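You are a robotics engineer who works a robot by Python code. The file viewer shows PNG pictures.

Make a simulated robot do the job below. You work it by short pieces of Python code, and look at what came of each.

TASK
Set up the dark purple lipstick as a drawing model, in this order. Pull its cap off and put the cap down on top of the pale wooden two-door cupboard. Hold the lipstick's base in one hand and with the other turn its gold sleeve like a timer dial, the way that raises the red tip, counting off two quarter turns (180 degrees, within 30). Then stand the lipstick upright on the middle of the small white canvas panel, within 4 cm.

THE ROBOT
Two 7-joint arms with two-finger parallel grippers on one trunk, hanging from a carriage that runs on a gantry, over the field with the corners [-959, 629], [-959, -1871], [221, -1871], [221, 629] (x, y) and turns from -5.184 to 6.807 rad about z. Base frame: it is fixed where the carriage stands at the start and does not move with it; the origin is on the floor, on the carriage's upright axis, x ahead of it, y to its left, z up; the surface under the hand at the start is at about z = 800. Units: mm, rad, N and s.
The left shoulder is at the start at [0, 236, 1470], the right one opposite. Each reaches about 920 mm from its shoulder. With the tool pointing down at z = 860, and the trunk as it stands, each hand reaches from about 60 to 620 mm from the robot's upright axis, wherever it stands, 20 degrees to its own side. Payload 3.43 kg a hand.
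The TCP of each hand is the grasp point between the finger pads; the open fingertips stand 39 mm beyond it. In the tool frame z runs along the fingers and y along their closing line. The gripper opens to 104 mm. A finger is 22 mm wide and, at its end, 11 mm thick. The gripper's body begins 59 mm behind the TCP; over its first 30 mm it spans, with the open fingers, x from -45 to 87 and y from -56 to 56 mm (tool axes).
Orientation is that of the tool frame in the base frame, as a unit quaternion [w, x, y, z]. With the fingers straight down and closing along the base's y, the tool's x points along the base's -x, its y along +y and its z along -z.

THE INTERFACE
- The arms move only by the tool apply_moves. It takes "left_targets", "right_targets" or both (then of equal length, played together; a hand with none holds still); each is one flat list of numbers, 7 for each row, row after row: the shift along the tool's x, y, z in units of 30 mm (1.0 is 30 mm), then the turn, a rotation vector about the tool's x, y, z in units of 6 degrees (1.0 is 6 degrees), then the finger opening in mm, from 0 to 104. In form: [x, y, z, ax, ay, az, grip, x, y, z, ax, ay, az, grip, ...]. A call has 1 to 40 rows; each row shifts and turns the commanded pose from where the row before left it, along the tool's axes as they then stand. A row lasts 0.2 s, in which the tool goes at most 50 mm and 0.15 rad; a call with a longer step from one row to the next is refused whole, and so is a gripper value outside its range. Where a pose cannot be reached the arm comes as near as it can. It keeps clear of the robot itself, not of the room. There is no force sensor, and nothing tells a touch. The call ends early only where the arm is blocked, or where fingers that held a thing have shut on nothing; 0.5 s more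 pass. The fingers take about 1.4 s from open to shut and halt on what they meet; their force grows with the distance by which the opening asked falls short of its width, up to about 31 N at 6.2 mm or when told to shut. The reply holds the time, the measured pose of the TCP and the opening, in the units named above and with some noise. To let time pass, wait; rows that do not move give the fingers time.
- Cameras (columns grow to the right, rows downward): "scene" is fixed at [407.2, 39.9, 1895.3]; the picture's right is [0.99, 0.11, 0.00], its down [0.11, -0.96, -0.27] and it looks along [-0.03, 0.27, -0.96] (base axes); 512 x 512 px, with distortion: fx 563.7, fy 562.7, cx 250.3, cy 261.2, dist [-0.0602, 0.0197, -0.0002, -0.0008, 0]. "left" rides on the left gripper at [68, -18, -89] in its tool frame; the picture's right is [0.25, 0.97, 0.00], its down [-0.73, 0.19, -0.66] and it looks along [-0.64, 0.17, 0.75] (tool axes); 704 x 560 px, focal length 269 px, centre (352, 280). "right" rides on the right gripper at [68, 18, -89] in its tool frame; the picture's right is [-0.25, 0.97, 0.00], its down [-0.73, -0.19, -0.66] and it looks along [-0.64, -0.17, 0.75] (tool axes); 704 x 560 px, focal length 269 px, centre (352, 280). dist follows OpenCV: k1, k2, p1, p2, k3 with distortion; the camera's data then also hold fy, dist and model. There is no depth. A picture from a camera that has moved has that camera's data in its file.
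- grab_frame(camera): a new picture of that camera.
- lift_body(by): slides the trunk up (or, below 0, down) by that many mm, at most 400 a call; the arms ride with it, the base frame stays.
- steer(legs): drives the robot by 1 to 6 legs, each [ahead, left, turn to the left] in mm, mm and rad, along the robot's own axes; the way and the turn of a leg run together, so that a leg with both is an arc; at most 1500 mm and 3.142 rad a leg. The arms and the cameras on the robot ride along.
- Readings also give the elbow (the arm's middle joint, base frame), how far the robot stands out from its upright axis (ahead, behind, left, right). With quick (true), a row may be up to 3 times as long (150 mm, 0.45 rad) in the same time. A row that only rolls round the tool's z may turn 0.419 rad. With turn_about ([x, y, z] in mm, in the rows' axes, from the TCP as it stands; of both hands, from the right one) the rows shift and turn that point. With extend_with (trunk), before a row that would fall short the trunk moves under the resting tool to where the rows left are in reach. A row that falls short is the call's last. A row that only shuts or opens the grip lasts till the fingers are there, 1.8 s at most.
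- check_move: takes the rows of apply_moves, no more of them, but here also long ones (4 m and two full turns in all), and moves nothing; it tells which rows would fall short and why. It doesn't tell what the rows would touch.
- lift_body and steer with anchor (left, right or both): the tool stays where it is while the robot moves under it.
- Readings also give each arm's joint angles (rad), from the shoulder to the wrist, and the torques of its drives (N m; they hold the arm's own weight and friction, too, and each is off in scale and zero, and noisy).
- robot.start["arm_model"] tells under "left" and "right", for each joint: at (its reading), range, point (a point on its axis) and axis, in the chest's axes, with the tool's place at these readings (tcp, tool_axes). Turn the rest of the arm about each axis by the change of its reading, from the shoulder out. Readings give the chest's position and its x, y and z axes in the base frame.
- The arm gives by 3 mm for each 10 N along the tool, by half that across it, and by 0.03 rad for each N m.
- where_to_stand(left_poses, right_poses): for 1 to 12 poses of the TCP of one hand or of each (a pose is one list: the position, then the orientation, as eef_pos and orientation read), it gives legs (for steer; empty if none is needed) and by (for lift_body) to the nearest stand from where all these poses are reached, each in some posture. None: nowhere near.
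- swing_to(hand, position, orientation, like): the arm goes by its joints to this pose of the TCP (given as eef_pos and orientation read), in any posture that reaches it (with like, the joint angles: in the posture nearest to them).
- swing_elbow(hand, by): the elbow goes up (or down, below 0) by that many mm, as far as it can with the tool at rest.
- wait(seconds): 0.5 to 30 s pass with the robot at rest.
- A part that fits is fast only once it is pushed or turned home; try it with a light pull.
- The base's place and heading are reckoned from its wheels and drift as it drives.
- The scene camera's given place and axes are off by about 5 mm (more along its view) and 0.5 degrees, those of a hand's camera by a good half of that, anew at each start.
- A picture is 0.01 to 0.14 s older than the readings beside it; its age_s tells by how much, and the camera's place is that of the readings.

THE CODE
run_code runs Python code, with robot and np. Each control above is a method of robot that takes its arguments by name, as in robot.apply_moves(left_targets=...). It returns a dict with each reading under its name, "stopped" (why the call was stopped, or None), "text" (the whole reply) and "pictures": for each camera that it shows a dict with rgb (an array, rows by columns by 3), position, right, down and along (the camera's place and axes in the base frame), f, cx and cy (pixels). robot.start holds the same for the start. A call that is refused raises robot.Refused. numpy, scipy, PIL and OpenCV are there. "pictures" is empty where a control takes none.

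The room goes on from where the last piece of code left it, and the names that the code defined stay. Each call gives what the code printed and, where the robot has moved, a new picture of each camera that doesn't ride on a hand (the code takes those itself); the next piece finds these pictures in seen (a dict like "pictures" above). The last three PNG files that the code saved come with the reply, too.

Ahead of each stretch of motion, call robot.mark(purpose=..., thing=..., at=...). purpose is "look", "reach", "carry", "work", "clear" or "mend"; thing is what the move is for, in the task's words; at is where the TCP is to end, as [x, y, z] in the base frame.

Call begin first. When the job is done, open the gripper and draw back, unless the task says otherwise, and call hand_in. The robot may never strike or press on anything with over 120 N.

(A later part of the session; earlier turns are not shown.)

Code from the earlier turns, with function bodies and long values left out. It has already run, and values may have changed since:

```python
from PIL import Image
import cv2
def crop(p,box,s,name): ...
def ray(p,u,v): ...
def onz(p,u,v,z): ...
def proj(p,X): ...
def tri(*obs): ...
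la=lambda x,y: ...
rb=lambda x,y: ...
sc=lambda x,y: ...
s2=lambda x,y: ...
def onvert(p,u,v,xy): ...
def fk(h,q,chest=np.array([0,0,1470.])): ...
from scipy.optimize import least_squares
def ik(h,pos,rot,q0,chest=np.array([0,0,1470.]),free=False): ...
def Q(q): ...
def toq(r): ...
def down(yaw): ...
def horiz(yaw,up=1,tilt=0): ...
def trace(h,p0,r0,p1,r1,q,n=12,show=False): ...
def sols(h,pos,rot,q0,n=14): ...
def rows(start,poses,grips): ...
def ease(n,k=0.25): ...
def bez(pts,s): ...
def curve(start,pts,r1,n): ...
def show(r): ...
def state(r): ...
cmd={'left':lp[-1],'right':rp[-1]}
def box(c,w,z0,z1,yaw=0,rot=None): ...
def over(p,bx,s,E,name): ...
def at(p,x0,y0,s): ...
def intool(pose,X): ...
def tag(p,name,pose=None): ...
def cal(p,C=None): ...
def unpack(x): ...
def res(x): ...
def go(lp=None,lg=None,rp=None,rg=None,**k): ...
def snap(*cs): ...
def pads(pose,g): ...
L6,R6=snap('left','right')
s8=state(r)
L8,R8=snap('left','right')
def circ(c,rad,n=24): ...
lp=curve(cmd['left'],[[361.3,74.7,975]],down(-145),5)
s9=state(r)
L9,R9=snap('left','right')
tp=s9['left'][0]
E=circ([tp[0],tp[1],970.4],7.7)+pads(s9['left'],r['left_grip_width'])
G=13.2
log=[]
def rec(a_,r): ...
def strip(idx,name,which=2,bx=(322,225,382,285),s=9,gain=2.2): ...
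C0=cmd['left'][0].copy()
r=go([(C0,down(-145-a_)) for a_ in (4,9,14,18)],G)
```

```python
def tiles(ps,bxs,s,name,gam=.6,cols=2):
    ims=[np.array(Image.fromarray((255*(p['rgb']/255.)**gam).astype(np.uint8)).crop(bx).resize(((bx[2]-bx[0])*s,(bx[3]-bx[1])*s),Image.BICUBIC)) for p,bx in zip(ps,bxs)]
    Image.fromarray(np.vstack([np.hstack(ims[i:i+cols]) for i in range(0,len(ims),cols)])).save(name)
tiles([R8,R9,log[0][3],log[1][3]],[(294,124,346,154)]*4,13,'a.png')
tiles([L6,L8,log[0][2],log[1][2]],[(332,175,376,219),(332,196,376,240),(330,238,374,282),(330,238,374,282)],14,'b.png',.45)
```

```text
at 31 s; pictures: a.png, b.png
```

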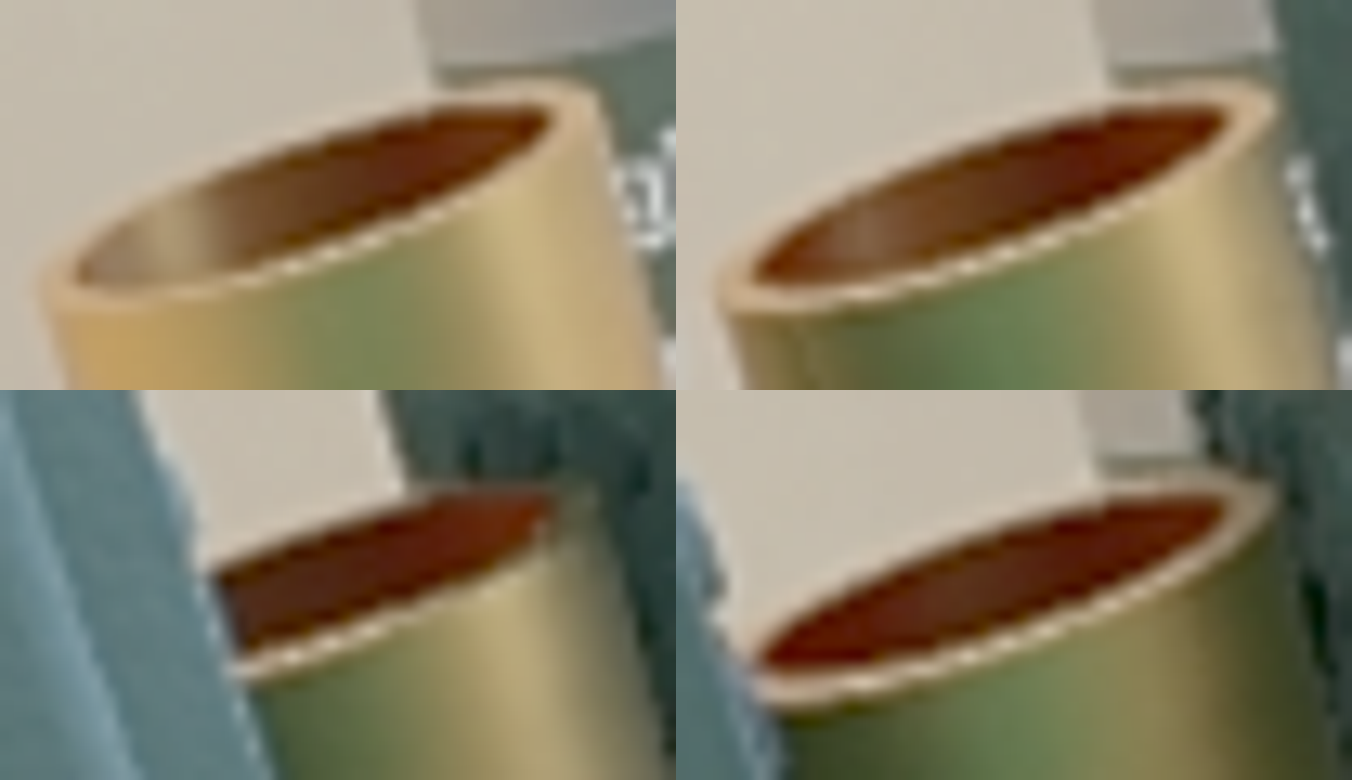

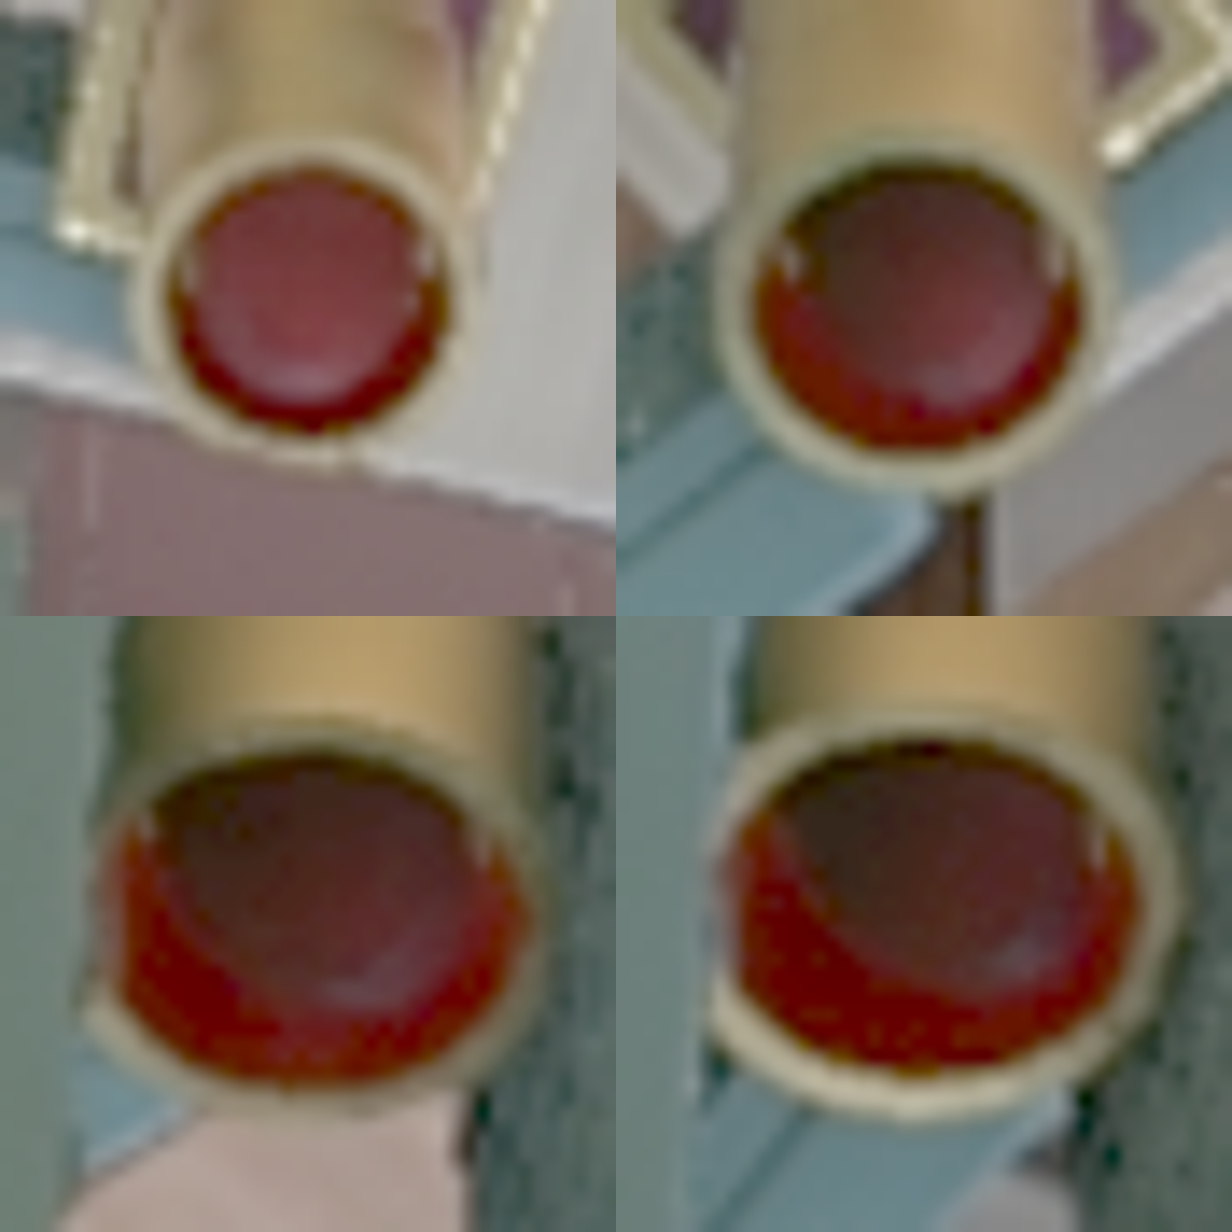

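```python
from scipy.ndimage import map_coordinates,gaussian_filter1d
def samp(p,X):
    uv=proj(p,X);return np.stack([map_coordinates(p['rgb'][:,:,k].astype(float),[uv[:,1],uv[:,0]],order=3) for k in range(3)],1)
def rimfit(p,c0,zr):
    c0=np.array([c0[0],c0[1],zr]);pts=[]
    for it in range(2):
        pts=[]
        for t in np.radians(np.arange(0,360,10)):
            rr=np.linspace(5,8.3,34);d=np.array([np.cos(t),np.sin(t),0]);X=c0+rr[:,None]*d;g=samp(p,X)@[.3,.6,.1]
            k=np.argmax(np.gradient(gaussian_filter1d(g,1.5))[:26]);pts.append(X[k,:2])
        pts=np.array(pts);s=least_squares(lambda x:np.linalg.norm(pts-x[:2],axis=1)-x[2],[c0[0],c0[1],6.7],loss='soft_l1',f_scale=.1);c0[:2]=s.x[:2]
    return c0,s.x[2]
views=[(L6,(353.5,196)),(L8,(353,217.5)),(L9,(351,259)),(log[0][2],(352,259)),(log[1][2],(351.7,258.3))]
outs=[];ims=[]
def outline(p,uv):
    c0,rad=rimfit(p,onz(p,*uv,970.6),970.6)
    u=c0-p['position'];th=np.arctan2(np.hypot(*u[:2]),-u[2]);u[2]=0;u/=np.linalg.norm(u);v=np.cross([0,0,1],u)
    g=np.linspace(-9,9,360);X=c0+g[:,None,None]*u+g[None,:,None]*v
    im=samp(p,X.reshape(-1,3)).reshape(360,360,3).clip(0,255)
    f=(im[...,1]+im[...,2])/2/(im[...,0]+3)
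    vis=(255*(im/255)**.45).astype(np.uint8).copy();pts=[]
    for j in range(90,271,10):
        col=gaussian_filter1d(f[:,j-4:j+5].mean(1),3);i0=130
        ks=np.where(col[i0:]<.14)[0]
        if len(ks) and np.hypot(g[i0+ks[0]],g[j])<6.4:
            i=i0+ks[0];pts.append((g[j],g[i]));cv2.circle(vis,(j,int(i)),2,(255,255,255),-1)
    return (np.arctan2(u[1],u[0]),th,np.array(pts),c0,rad),vis
for p,uv in views:
    o,vis=outline(p,uv);outs.append(o);ims.append(vis);print(np.degrees(o[:2]),o[3],o[4],o[2][:,1])
Image.fromarray(np.vstack([np.hstack(ims[:3]),np.hstack(ims[3:]+[ims[0]*0])])).save('a.png')
def mres(x):
    rho,k,ph,z0,dz,dph=x;o=[]
    for i,(az,th,pts,_,_) in enumerate(outs):
        psi=np.arcsin(np.clip(pts[:,0]/rho,-1,1));l=i==4
        o+=list(rho*np.cos(psi)+np.tan(th)*(z0+dz*l+k*rho*np.cos(psi+az-np.radians(ph+dph*l)))-pts[:,1])
    return np.r_[o,dph*W]
for W in (10,1e-4):
    s=least_squares(mres,[5.8,.7,270,-6,0,0],loss='soft_l1',f_scale=.2);print(s.x,np.std(s.fun),.2*np.sqrt(np.diag(np.linalg.inv(s.jac.T@s.jac))))
```

```text
[-74.9  23.7] [361.41  74.68 970.6 ] 6.570622150394115 [1.63 2.53 3.03 3.64 4.04 4.29 4.49 4.64 4.74 4.74 4.64 4.49 4.29 3.89
 3.48 3.03 2.23 1.38 0.73]
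[-129.82   27.86] [359.39  75.84 970.6 ] 6.720468163251117 [-1.48 -2.08 -0.28  0.28  1.48  2.58  3.03  3.38  3.48  3.74  4.24  4.34
  4.39  4.24  3.94  3.74  3.33  2.63  1.98]
[-130.81   36.62] [359.78  76.68 970.6 ] 6.673874658274548 [-2.48 -2.48 -1.98 -0.43  0.33  1.53  2.23  2.63  2.88 -0.43  3.38  3.48
  3.58  3.53  3.43  3.03  2.63  1.93  0.83]
[-130.59   36.67] [359.9   76.62 970.6 ] 6.686155055867785 [-2.48 -2.48 -2.08 -0.73 -0.13  0.83 -1.23 -1.53 -2.48 -1.58  3.23  3.38
  3.43  3.38  3.33  3.13  2.58  1.78 -2.48]
[-148.6    36.39] [361.19  75.18 970.6 ] 6.684121163910086 [-2.48 -2.33 -1.88 -1.43 -0.23  0.73  1.33  1.78  1.98  2.28  2.58  2.83
  3.03  3.08  2.93  2.83  2.53  2.13 -2.48]
[  5.42   1.07 274.    -7.56   0.61  -0.  ] 1.137333616159264 [0.08 0.04 1.9  0.43 0.16 0.02]
[  5.51   1.2  272.52  -8.45  -0.58 -18.33] 1.097176648546708 [0.08 0.04 1.63 0.42 0.19 2.67]
at 31 s; pictures: a.png
```

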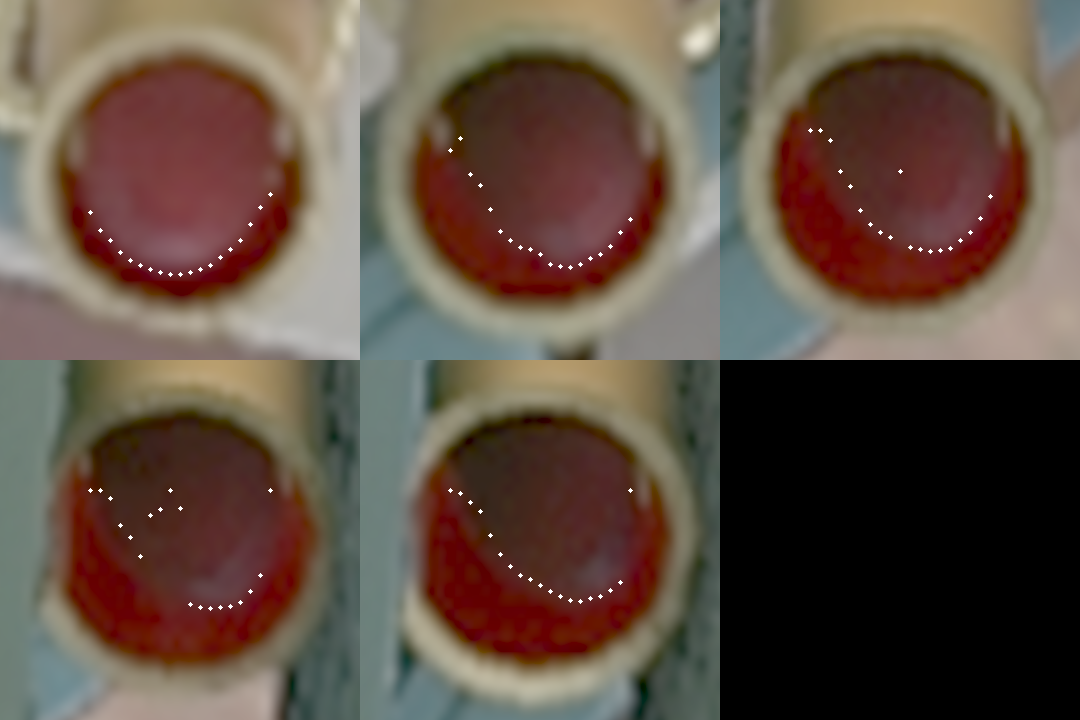

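```python
def avg(c_,n):
    ps=[robot.grab_frame(camera=c_)['pictures'][c_] for _ in range(n)];p=dict(ps[-1])
    p['rgb']=np.mean([q['rgb'] for q in ps],0)
    for k in ('position','right','down','along'): p[k]=np.mean([q[k] for q in ps],0)
    return cal(tag(p,c_))
LA=avg('left',16)
import matplotlib
matplotlib.use('Agg')
import matplotlib.pyplot as plt
def rect(p,uv):
    c0,rad=rimfit(p,onz(p,*uv,970.6),970.6)
    u=c0-p['position'];th=np.arctan2(np.hypot(*u[:2]),-u[2]);u[2]=0;u/=np.linalg.norm(u);v=np.cross([0,0,1],u)
    g=np.linspace(-9,9,361);X=c0+g[:,None,None]*u+g[None,:,None]*v
    return samp(p,X.reshape(-1,3)).reshape(361,361,3),np.arctan2(u[1],u[0]),th
views=[(L6,(353.5,196)),(L8,(353,217.5)),(L9,(351,259)),(log[0][2],(352,259)),(log[1][2],(351.7,258.3)),(LA,(351.7,258.3))]
RC=[rect(*v) for v in views]
fig,ax=plt.subplots(2,3,figsize=(15,10))
for a_,(im,az,th) in zip(ax.ravel(),RC):
    a_.imshow(im[...,1],extent=(-9,9,9,-9),vmin=0,vmax=14,cmap='turbo');a_.grid(alpha=.4);a_.set_xticks(range(-8,9,2));a_.set_yticks(range(-8,9,1))
plt.tight_layout();plt.savefig('a.png',dpi=90)
```

```text
Traceback (most recent call last):
  File "code24", line 8, in <module>
    import matplotlib
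ModuleNotFoundError: No module named 'matplotlib'
at 31 s; pictures: none, as the robot has not moved
```

```python
g=np.linspace(-9,9,361)
def rect(p,uv):
    c0,rad=rimfit(p,onz(p,*uv,970.6),970.6)
    u=c0-p['position'];th=np.arctan2(np.hypot(*u[:2]),-u[2]);u[2]=0;u/=np.linalg.norm(u);v=np.cross([0,0,1],u)
    X=c0+g[:,None,None]*u+g[None,:,None]*v
    return samp(p,X.reshape(-1,3)).reshape(361,361,3),np.arctan2(u[1],u[0]),th
views=[(L6,(353.5,196)),(L8,(353,217.5)),(L9,(351,259)),(log[0][2],(352,259)),(log[1][2],(351.7,258.3)),(LA,(351.7,258.3))]
RC=[rect(*v) for v in views]
ims=[];outs=[]
for im,az,th in RC:
    f=cv2.GaussianBlur((im[...,1]+im[...,2])/2,(0,0),4)
    vis=cv2.applyColorMap((f/14*255).clip(0,255).astype(np.uint8),cv2.COLORMAP_TURBO)[...,::-1].copy();pts=[]
    for j in range(100,265,10):
        col=f[:,j];im1=int(180+20*np.sqrt(6.1**2-g[j]**2));imin=150+np.argmin(col[150:im1]);lo=max(col[imin],0)
        i=imin
        while col[i]<lo+1.6 and i>100:i-=1
        hi=col[i-22:i].max();i=imin
        while col[i]<(lo+hi)/2 and i>100:i-=1
        pts.append((g[j],g[i]));cv2.circle(vis,(j,int(i)),2,(255,255,255),-1)
    outs.append((az,th,np.array(pts),0,0));ims.append(vis);print(np.array(pts)[:,1])
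Image.fromarray(np.vstack([np.hstack(ims[:3]),np.hstack(ims[3:])])).save('a.png')
def mres(x):
    rho,k,ph,z0,dz,dph=x;o=[]
    for i,(az,th,pts,_,_) in enumerate(outs):
        if i not in use: continue
        psi=np.arcsin(np.clip(pts[:,0]/rho,-1,1));l=i>=4
        o+=list(rho*np.cos(psi)+np.tan(th)*(z0+dz*l+k*rho*np.cos(psi+az-np.radians(ph+dph*l)))-pts[:,1])
    return np.r_[o,dph*W,(ph-270)*W2]
for use in ([0,1,2,3,4,5],[2,3,4,5]):
  for W,W2 in ((10,1e-3),(10,10),(1e-4,10)):
    s=least_squares(mres,[5.8,.7,270,-6,0,0],loss='soft_l1',f_scale=.1);print(use,s.x,np.std(s.fun).round(3))
```

```text
[2.55 2.9  3.45 3.85 4.05 4.15 4.3  4.35 4.35 4.25 4.2  4.05 3.7  3.35
 3.05 2.65 1.6 ]
[0.9  1.3  2.65 2.8  3.   3.35 3.55 3.5  3.65 4.05 4.15 4.2  3.95 3.7
 3.6  3.2  2.55]
[-0.2   0.55  1.35  1.9   2.05  2.6   2.8   3.    3.25  3.25  3.3   3.4
  3.35  3.25  2.9   2.6   2.1 ]
[-0.25  0.6   1.35  1.6   2.5   2.8   3.    3.35  3.25  3.15  3.15  3.2
  3.25  3.2   3.15  2.65  2.1 ]
[-1.4  -0.1   0.65  1.2   1.75  2.1   2.35  2.6   2.8   2.95  3.    3.25
  3.1   2.75  2.6   2.45  2.25]
[-0.9   0.2   0.85  1.2   1.55  2.05  2.35  2.6   2.75  2.9   3.05  3.2
  3.15  2.8   2.6   2.45  2.2 ]
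[0, 1, 2, 3, 4, 5] [  5.41   0.59 268.43  -5.31   0.07  -0.  ] 0.149
[0, 1, 2, 3, 4, 5] [  5.37   0.57 270.    -5.14   0.07  -0.  ] 0.15
[0, 1, 2, 3, 4, 5] [  5.38   0.58 270.    -5.19  -0.02  -2.4 ] 0.15
[2, 3, 4, 5] [  5.33   0.53 275.04  -4.75   0.07  -0.  ] 0.143
[2, 3, 4, 5] [  5.45   0.57 270.    -5.3    0.08  -0.  ] 0.142
[2, 3, 4, 5] [  5.5    0.59 270.    -5.47  -0.06  -3.99] 0.142
at 31 s; pictures: a.png
```

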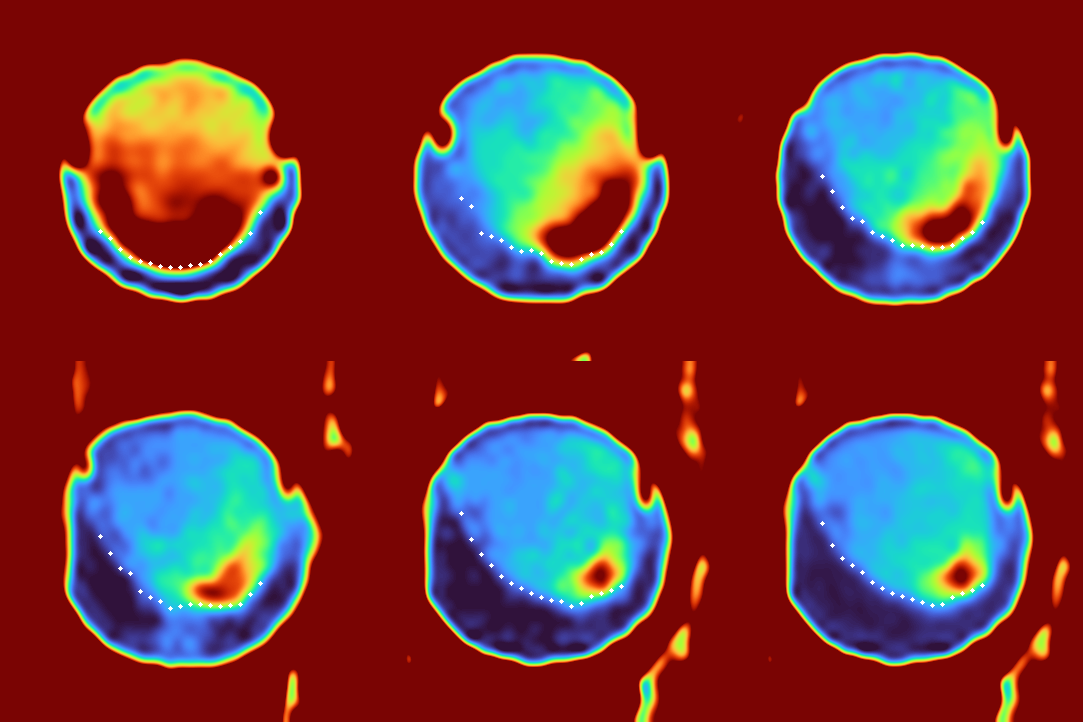

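```python
r=go([(C0,down(-163+a_)) for a_ in (4,11,20,29,36,40)],G);print(r['left_joint torques'],r['right_joint torques'])
rec(-22,r)
strip([0,2],'a.png',s=11);strip([1,2],'b.png',3,(270,100,390,290),5,1.3)
```

```text
stopped None t 33.0
left [360.3, 75.3, 975.1] [-0.001, 0.878, 0.478, -0.001] 15.5 [-0.419, -0.367, 0.607, 1.48, 2.405, 2.133, 0.679]
right [351.5, 77.8, 925.9] [0.001, 0.708, -0.001, 0.706] 20.7 [-1.162, 0.213, -0.452, 1.292, 0.949, 1.443, 1.709]
[1.37, 7.38, 15.18, 13.39, -0.43, -0.13, 0.25] [1.76, 8.21, 8.21, 5.63, -1.18, 0.18, 0.08]
at 33 s; pictures: scene, right.png, a.png, b.png
```

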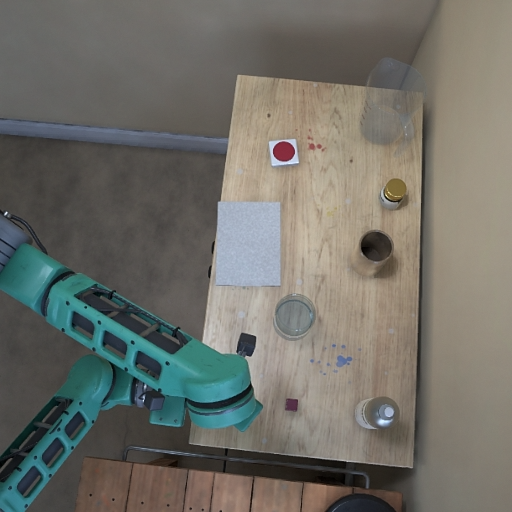

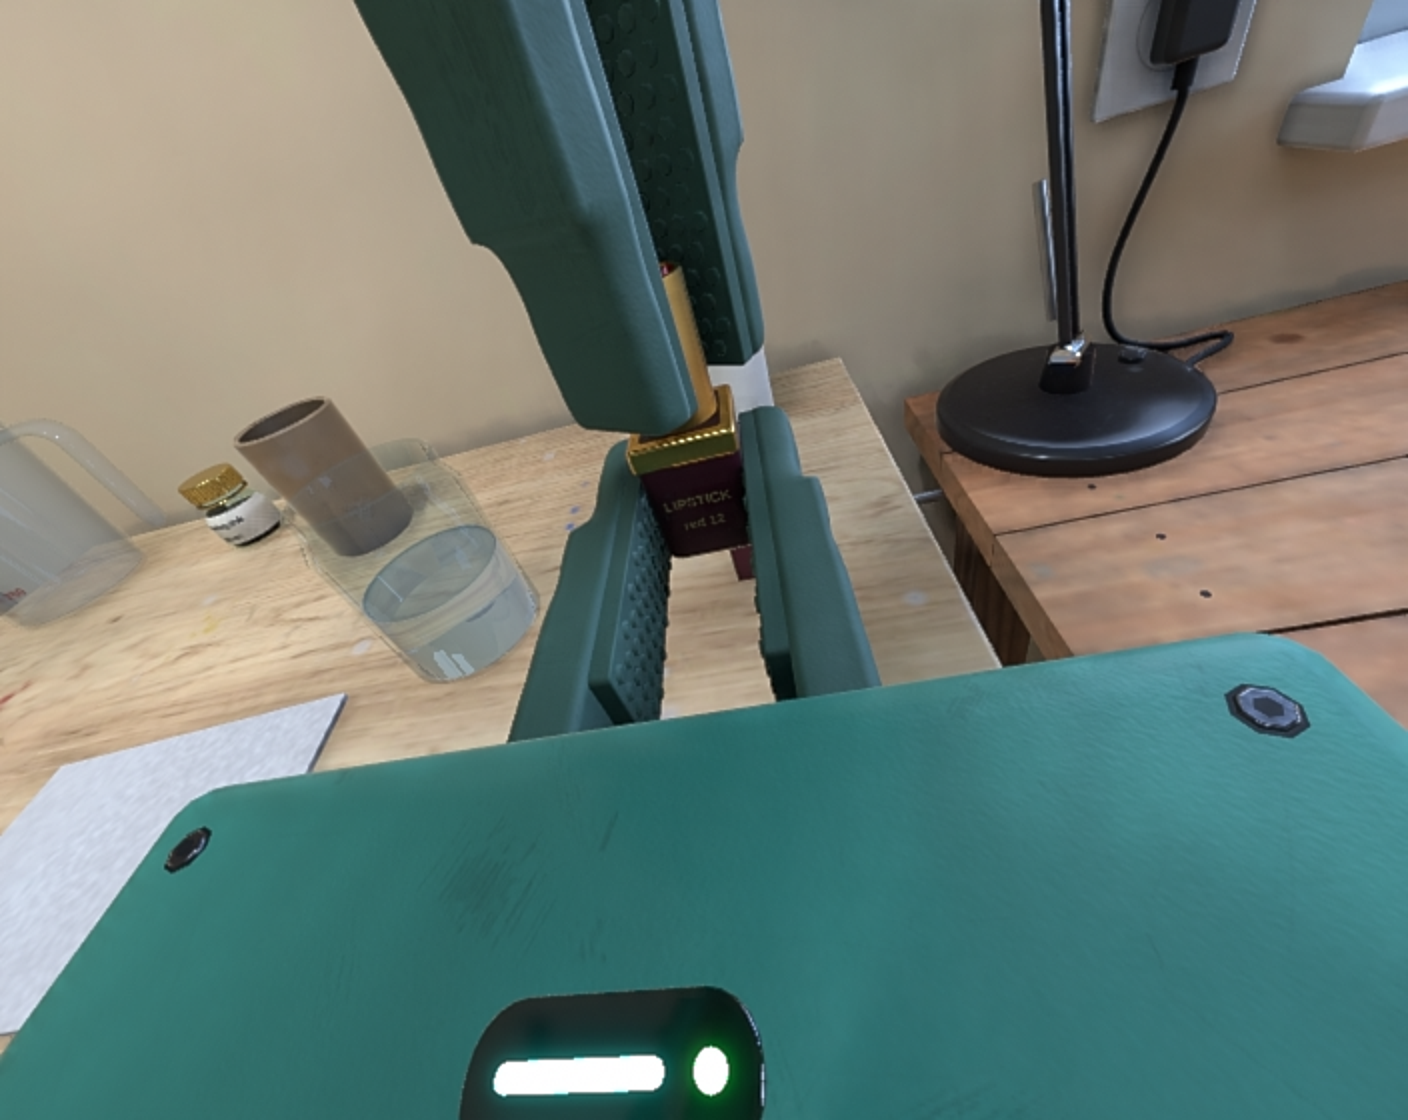

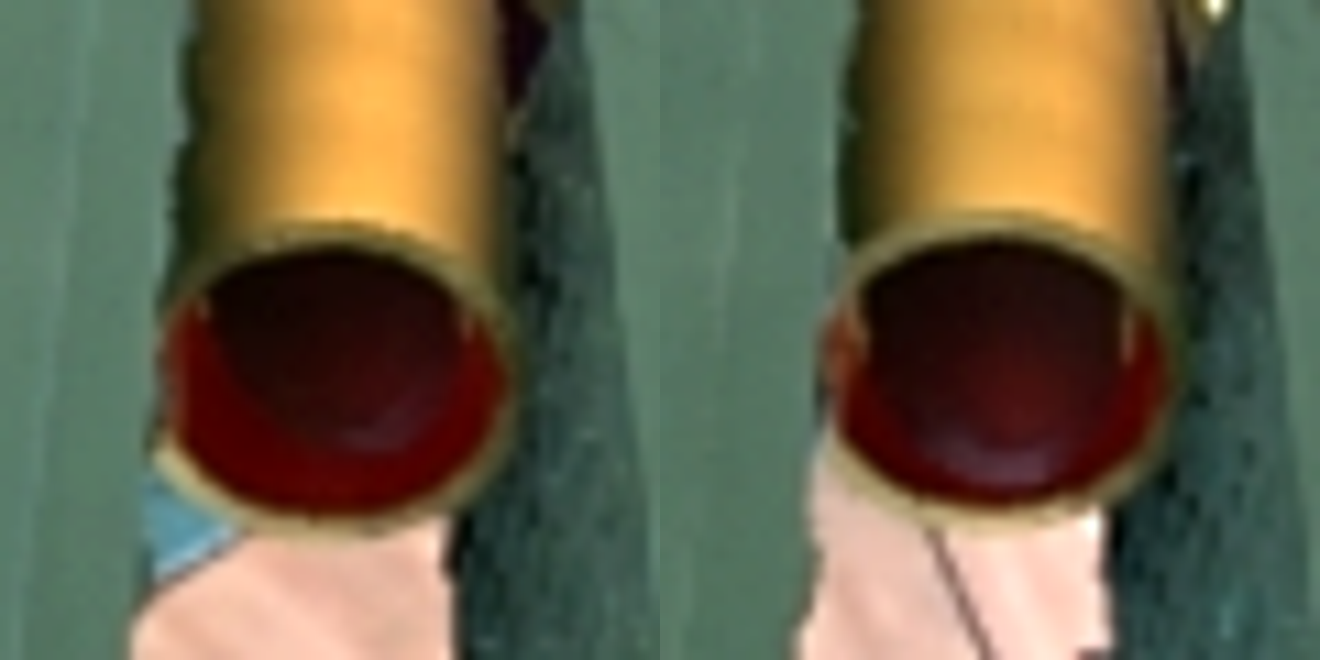

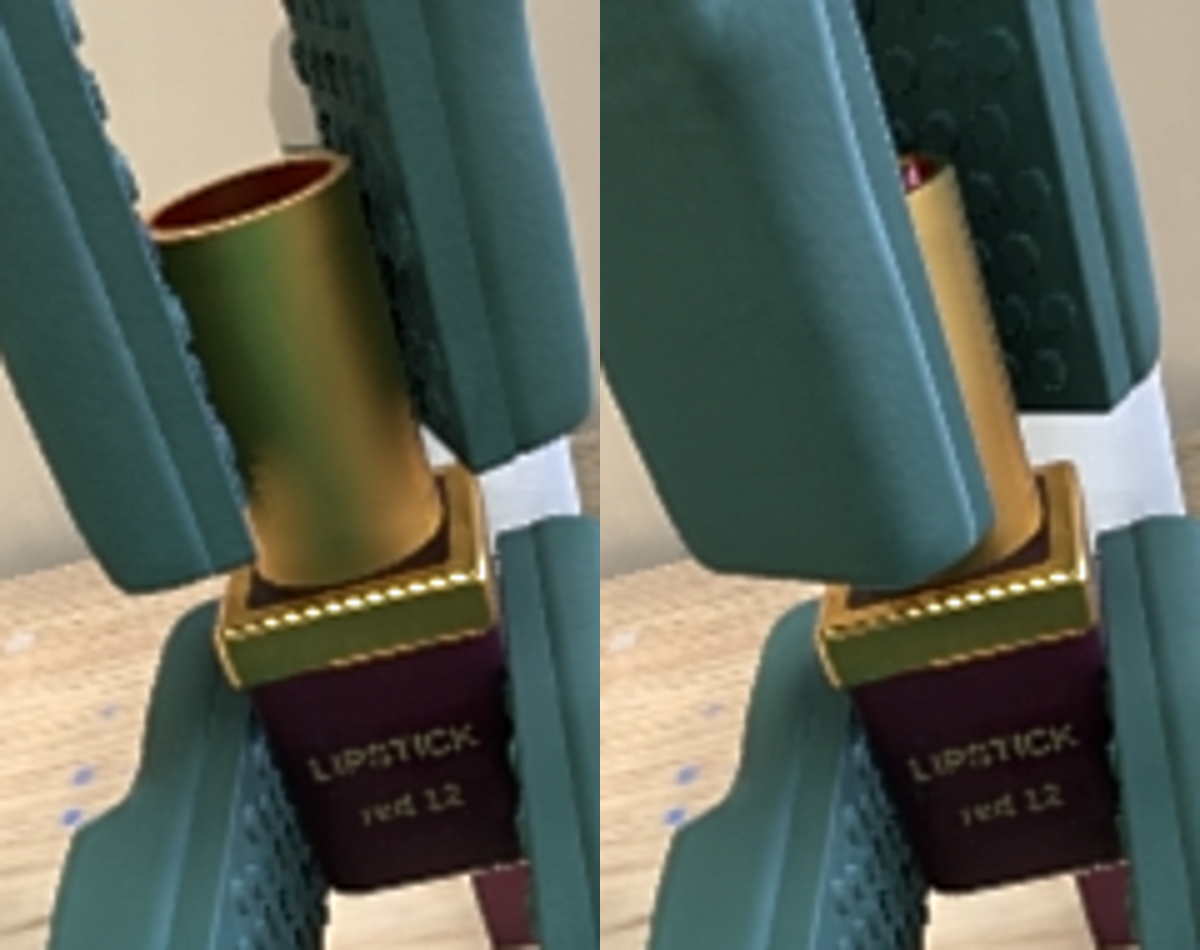

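```python
G=10
r=go([(C0,down(-163+a_)) for a_ in (44,52,63,74,84,90)],G);print(r['left_joint torques'],r['right_joint torques']);print(r['text'])
rec(90,r)
strip([2,3],'a.png',s=11);strip([2,3],'b.png',3,(270,100,390,290),5,1.3)
for end in (165,168,170,172,175,180):
    print(end,robot.check_move(left_targets=rows(cmd['left'],[(C0,down(-163+90+(end-90)*s)) for s in ease(8)],G))['text'])
```

```text
stopped None t 34.5
left [360.7, 74.4, 975.2] [-0.001, 0.596, 0.803, -0.001] 15.5 [-0.419, -0.323, 0.525, 1.529, 2.393, 2.155, 1.532]
right [351.1, 77.3, 925.8] [0.001, 0.707, 0.0, 0.707] 20.7 [-1.162, 0.213, -0.452, 1.292, 0.946, 1.445, 1.707]
[1.43, 6.41, 13.5, 11.68, -0.57, -0.24, 0.23] [2.83, 8.49, 8.21, 5.78, -1.13, 0.57, 0.2]
t: 34.5
left_eef_pos: [360.7, 74.4, 975.2]
left_orientation: [-0.001, 0.596, 0.803, -0.001]
left_grip_width: 15.5
left_joint angles: [-0.419, -0.323, 0.525, 1.529, 2.393, 2.155, 1.532]
left_joint torques: [1.43, 6.41, 13.5, 11.68, -0.57, -0.24, 0.23]
left_elbow: [16.5, 225.8, 1165.3]
right_eef_pos: [351.1, 77.3, 925.8]
right_orientation: [0.001, 0.707, 0.0, 0.707]
right_grip_width: 20.7
right_joint angles: [-1.162, 0.213, -0.452, 1.292, 0.946, 1.445, 1.707]
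right_joint torques: [2.83, 8.49, 8.21, 5.78, -1.13, 0.57, 0.2]
right_elbow: [13.0, -206.9, 1146.8]
left joints allow a turn about the tool's z of: [4.538, -1.396]
trunk travel left (down, up): [-483.0, 157.0]
robot x, y, heading: [1.0, -1.0, 0.001]
stands out: [422.0, 128.0, 331.0, 329.0]
chest position: [0.3, 1.3, 1470.0]
chest axes: [[1.0, 0.0, 0.0], [0.0, 1.0, 0.0], [0.0, 0.0, 1.0]]
165 every row is in reach
168 every row is in reach
170 every row is in reach
172 every row is in reach
175 every row is in reach
180 every row is in reach
at 34 s; pictures: scene, right.png, a.png, b.png
```

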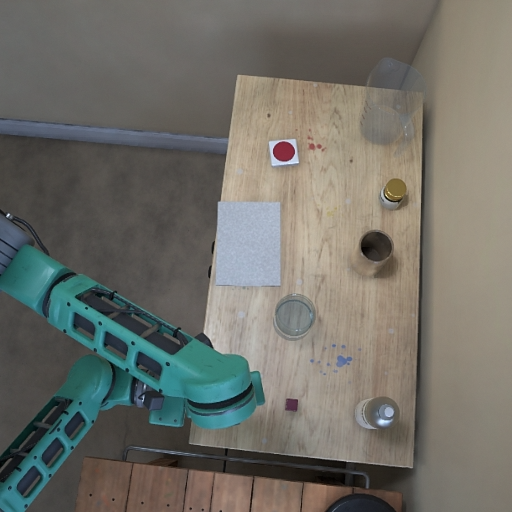

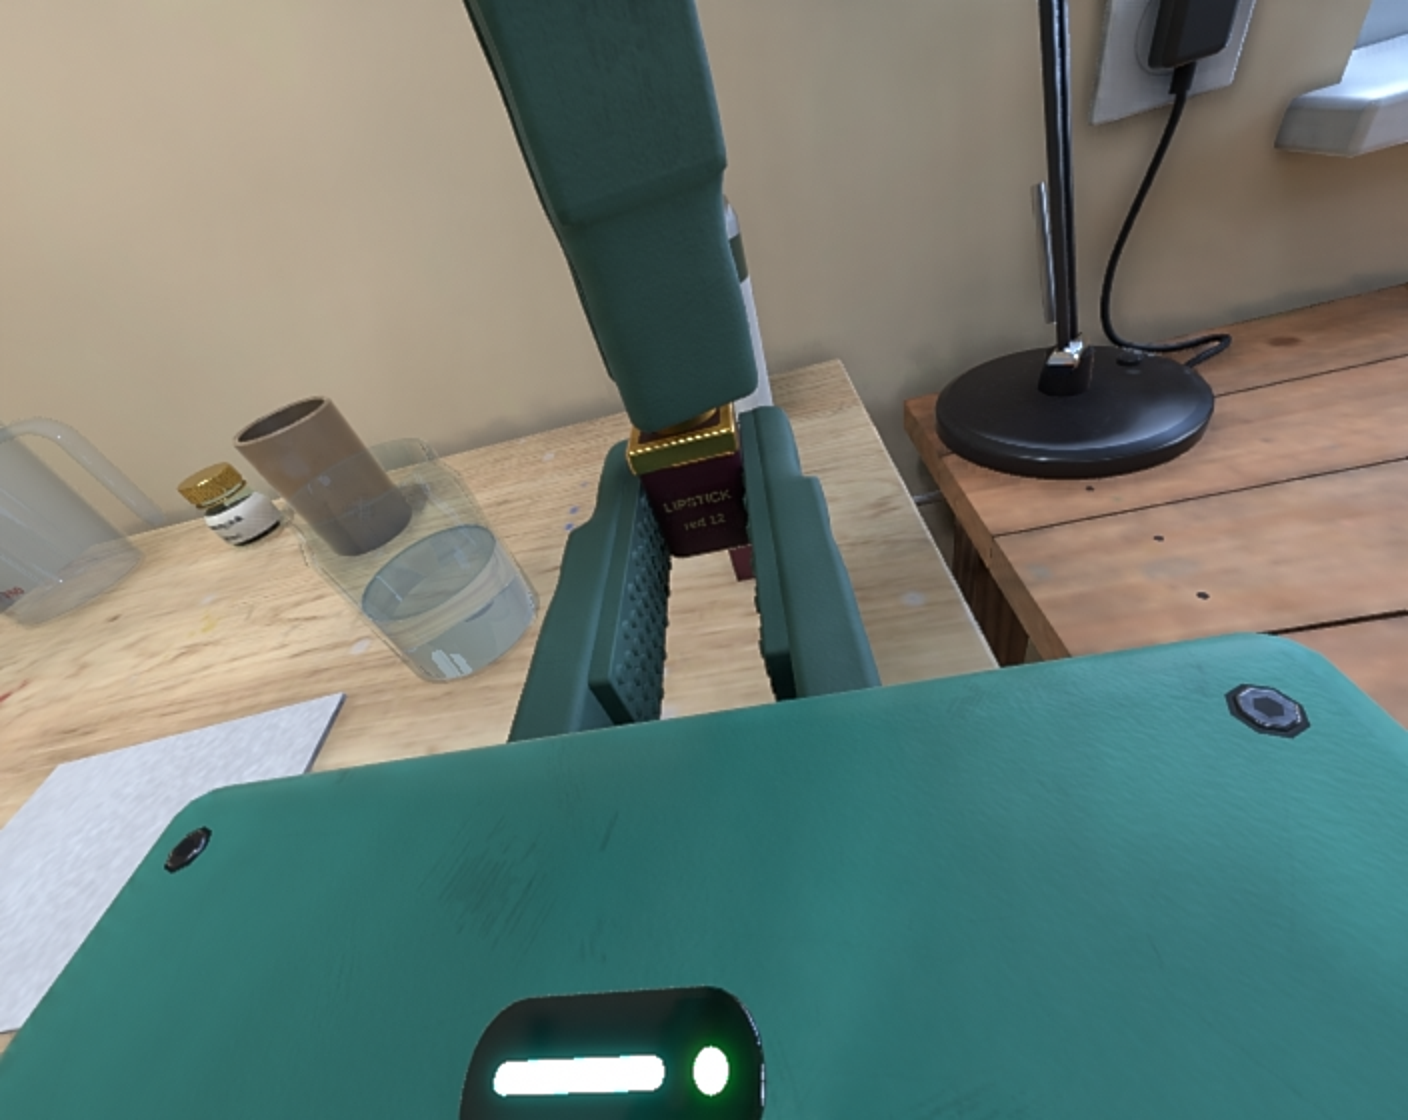

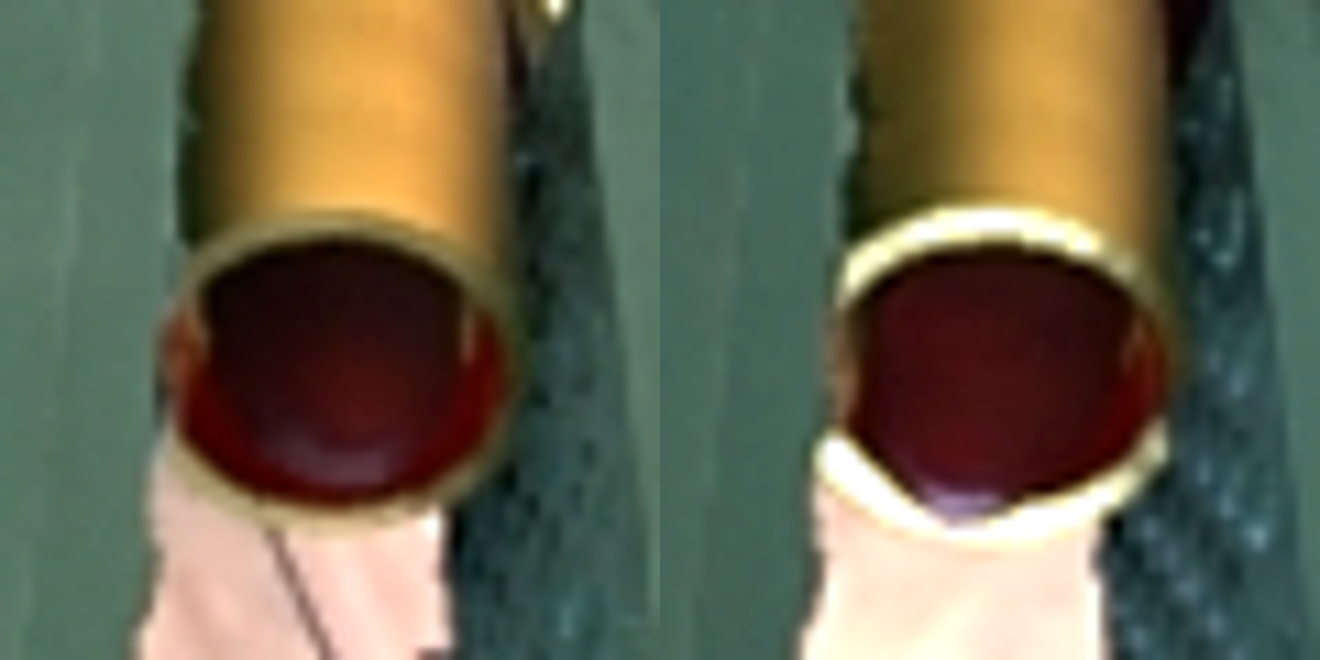

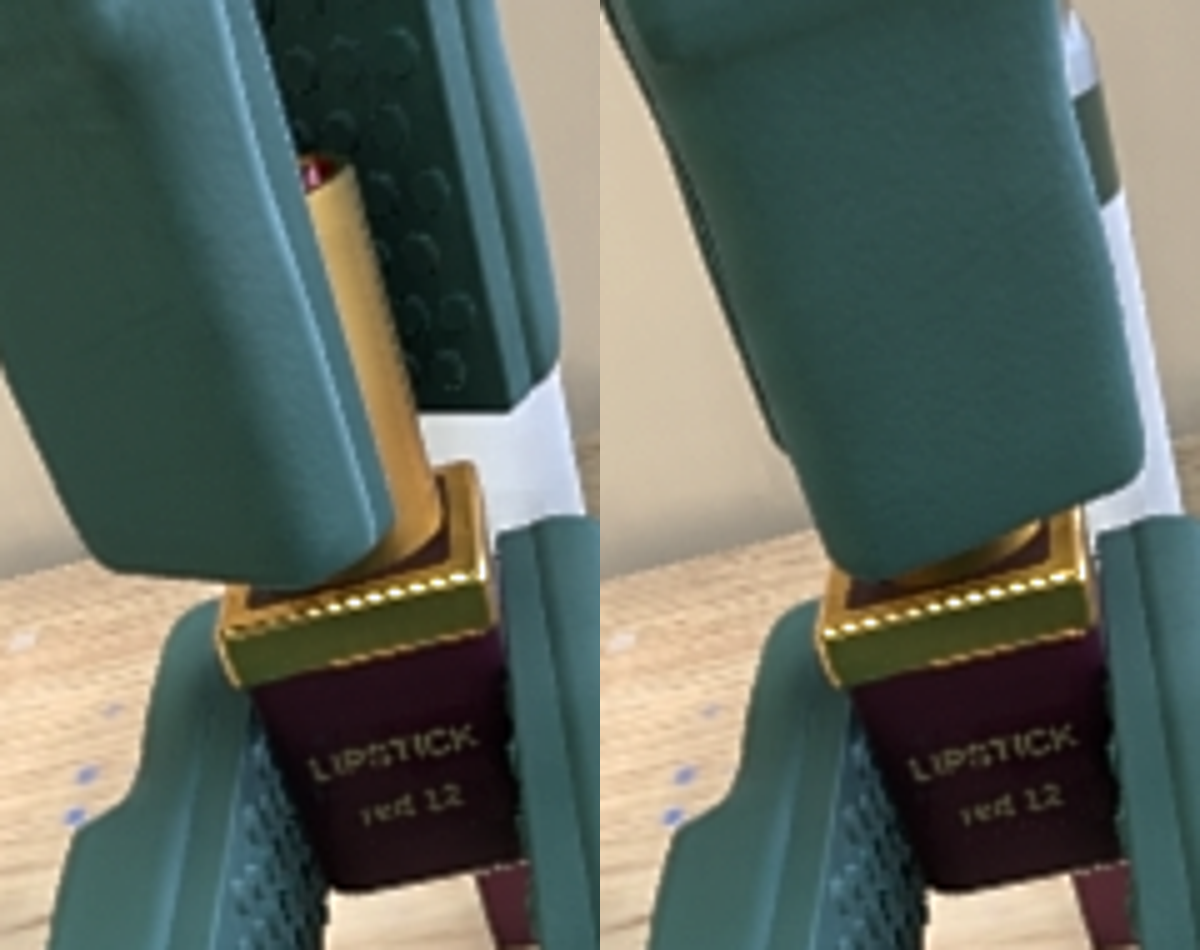

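```python
r=go([(C0,down(-163+a_)) for a_ in (95,104,116,129,142,154,164,170,173)],G);print(r['text'])
rec(173,r)
strip([3,4],'a.png',s=11,bx=(322,228,382,296));strip([1,4],'b.png',3,(270,100,390,290),5,1.3)
```

```text
stopped None t 36.6
left [361.7, 75.9, 975.3] [-0.002, -0.088, 0.996, 0.002] 15.5 [-0.419, -0.258, 0.401, 1.609, 2.37, 2.189, 2.967]
right [348.8, 75.5, 926.6] [0.001, 0.707, -0.002, 0.707] 20.7 [-1.164, 0.211, -0.452, 1.292, 0.942, 1.45, 1.712]
t: 36.6
left_eef_pos: [361.7, 75.9, 975.3]
left_orientation: [-0.002, -0.088, 0.996, 0.002]
left_grip_width: 15.5
left_joint angles: [-0.419, -0.258, 0.401, 1.609, 2.37, 2.189, 2.967]
left_joint torques: [0.37, 6.11, 13.53, 12.93, 0.42, 0.44, 0.23]
left_elbow: [20.8, 227.4, 1158.8]
right_eef_pos: [348.8, 75.5, 926.6]
right_orientation: [0.001, 0.707, -0.002, 0.707]
right_grip_width: 20.7
right_joint angles: [-1.164, 0.211, -0.452, 1.292, 0.942, 1.45, 1.712]
right_joint torques: [2.31, 9.26, 8.8, 5.84, -1.09, -0.04, -0.04]
right_elbow: [14.8, -205.6, 1146.6]
left joints allow a turn about the tool's z of: [6.109, 0.0]
trunk travel left (down, up): [-483.0, 157.0]
robot x, y, heading: [1.0, -1.0, 0.001]
stands out: [417.0, 117.0, 329.0, 329.0]
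chest position: [0.3, 1.3, 1470.1]
chest axes: [[1.0, 0.0, 0.0], [0.0, 1.0, 0.0], [0.0, 0.0, 1.0]]
at 37 s; pictures: scene, right.png, a.png, b.png
```

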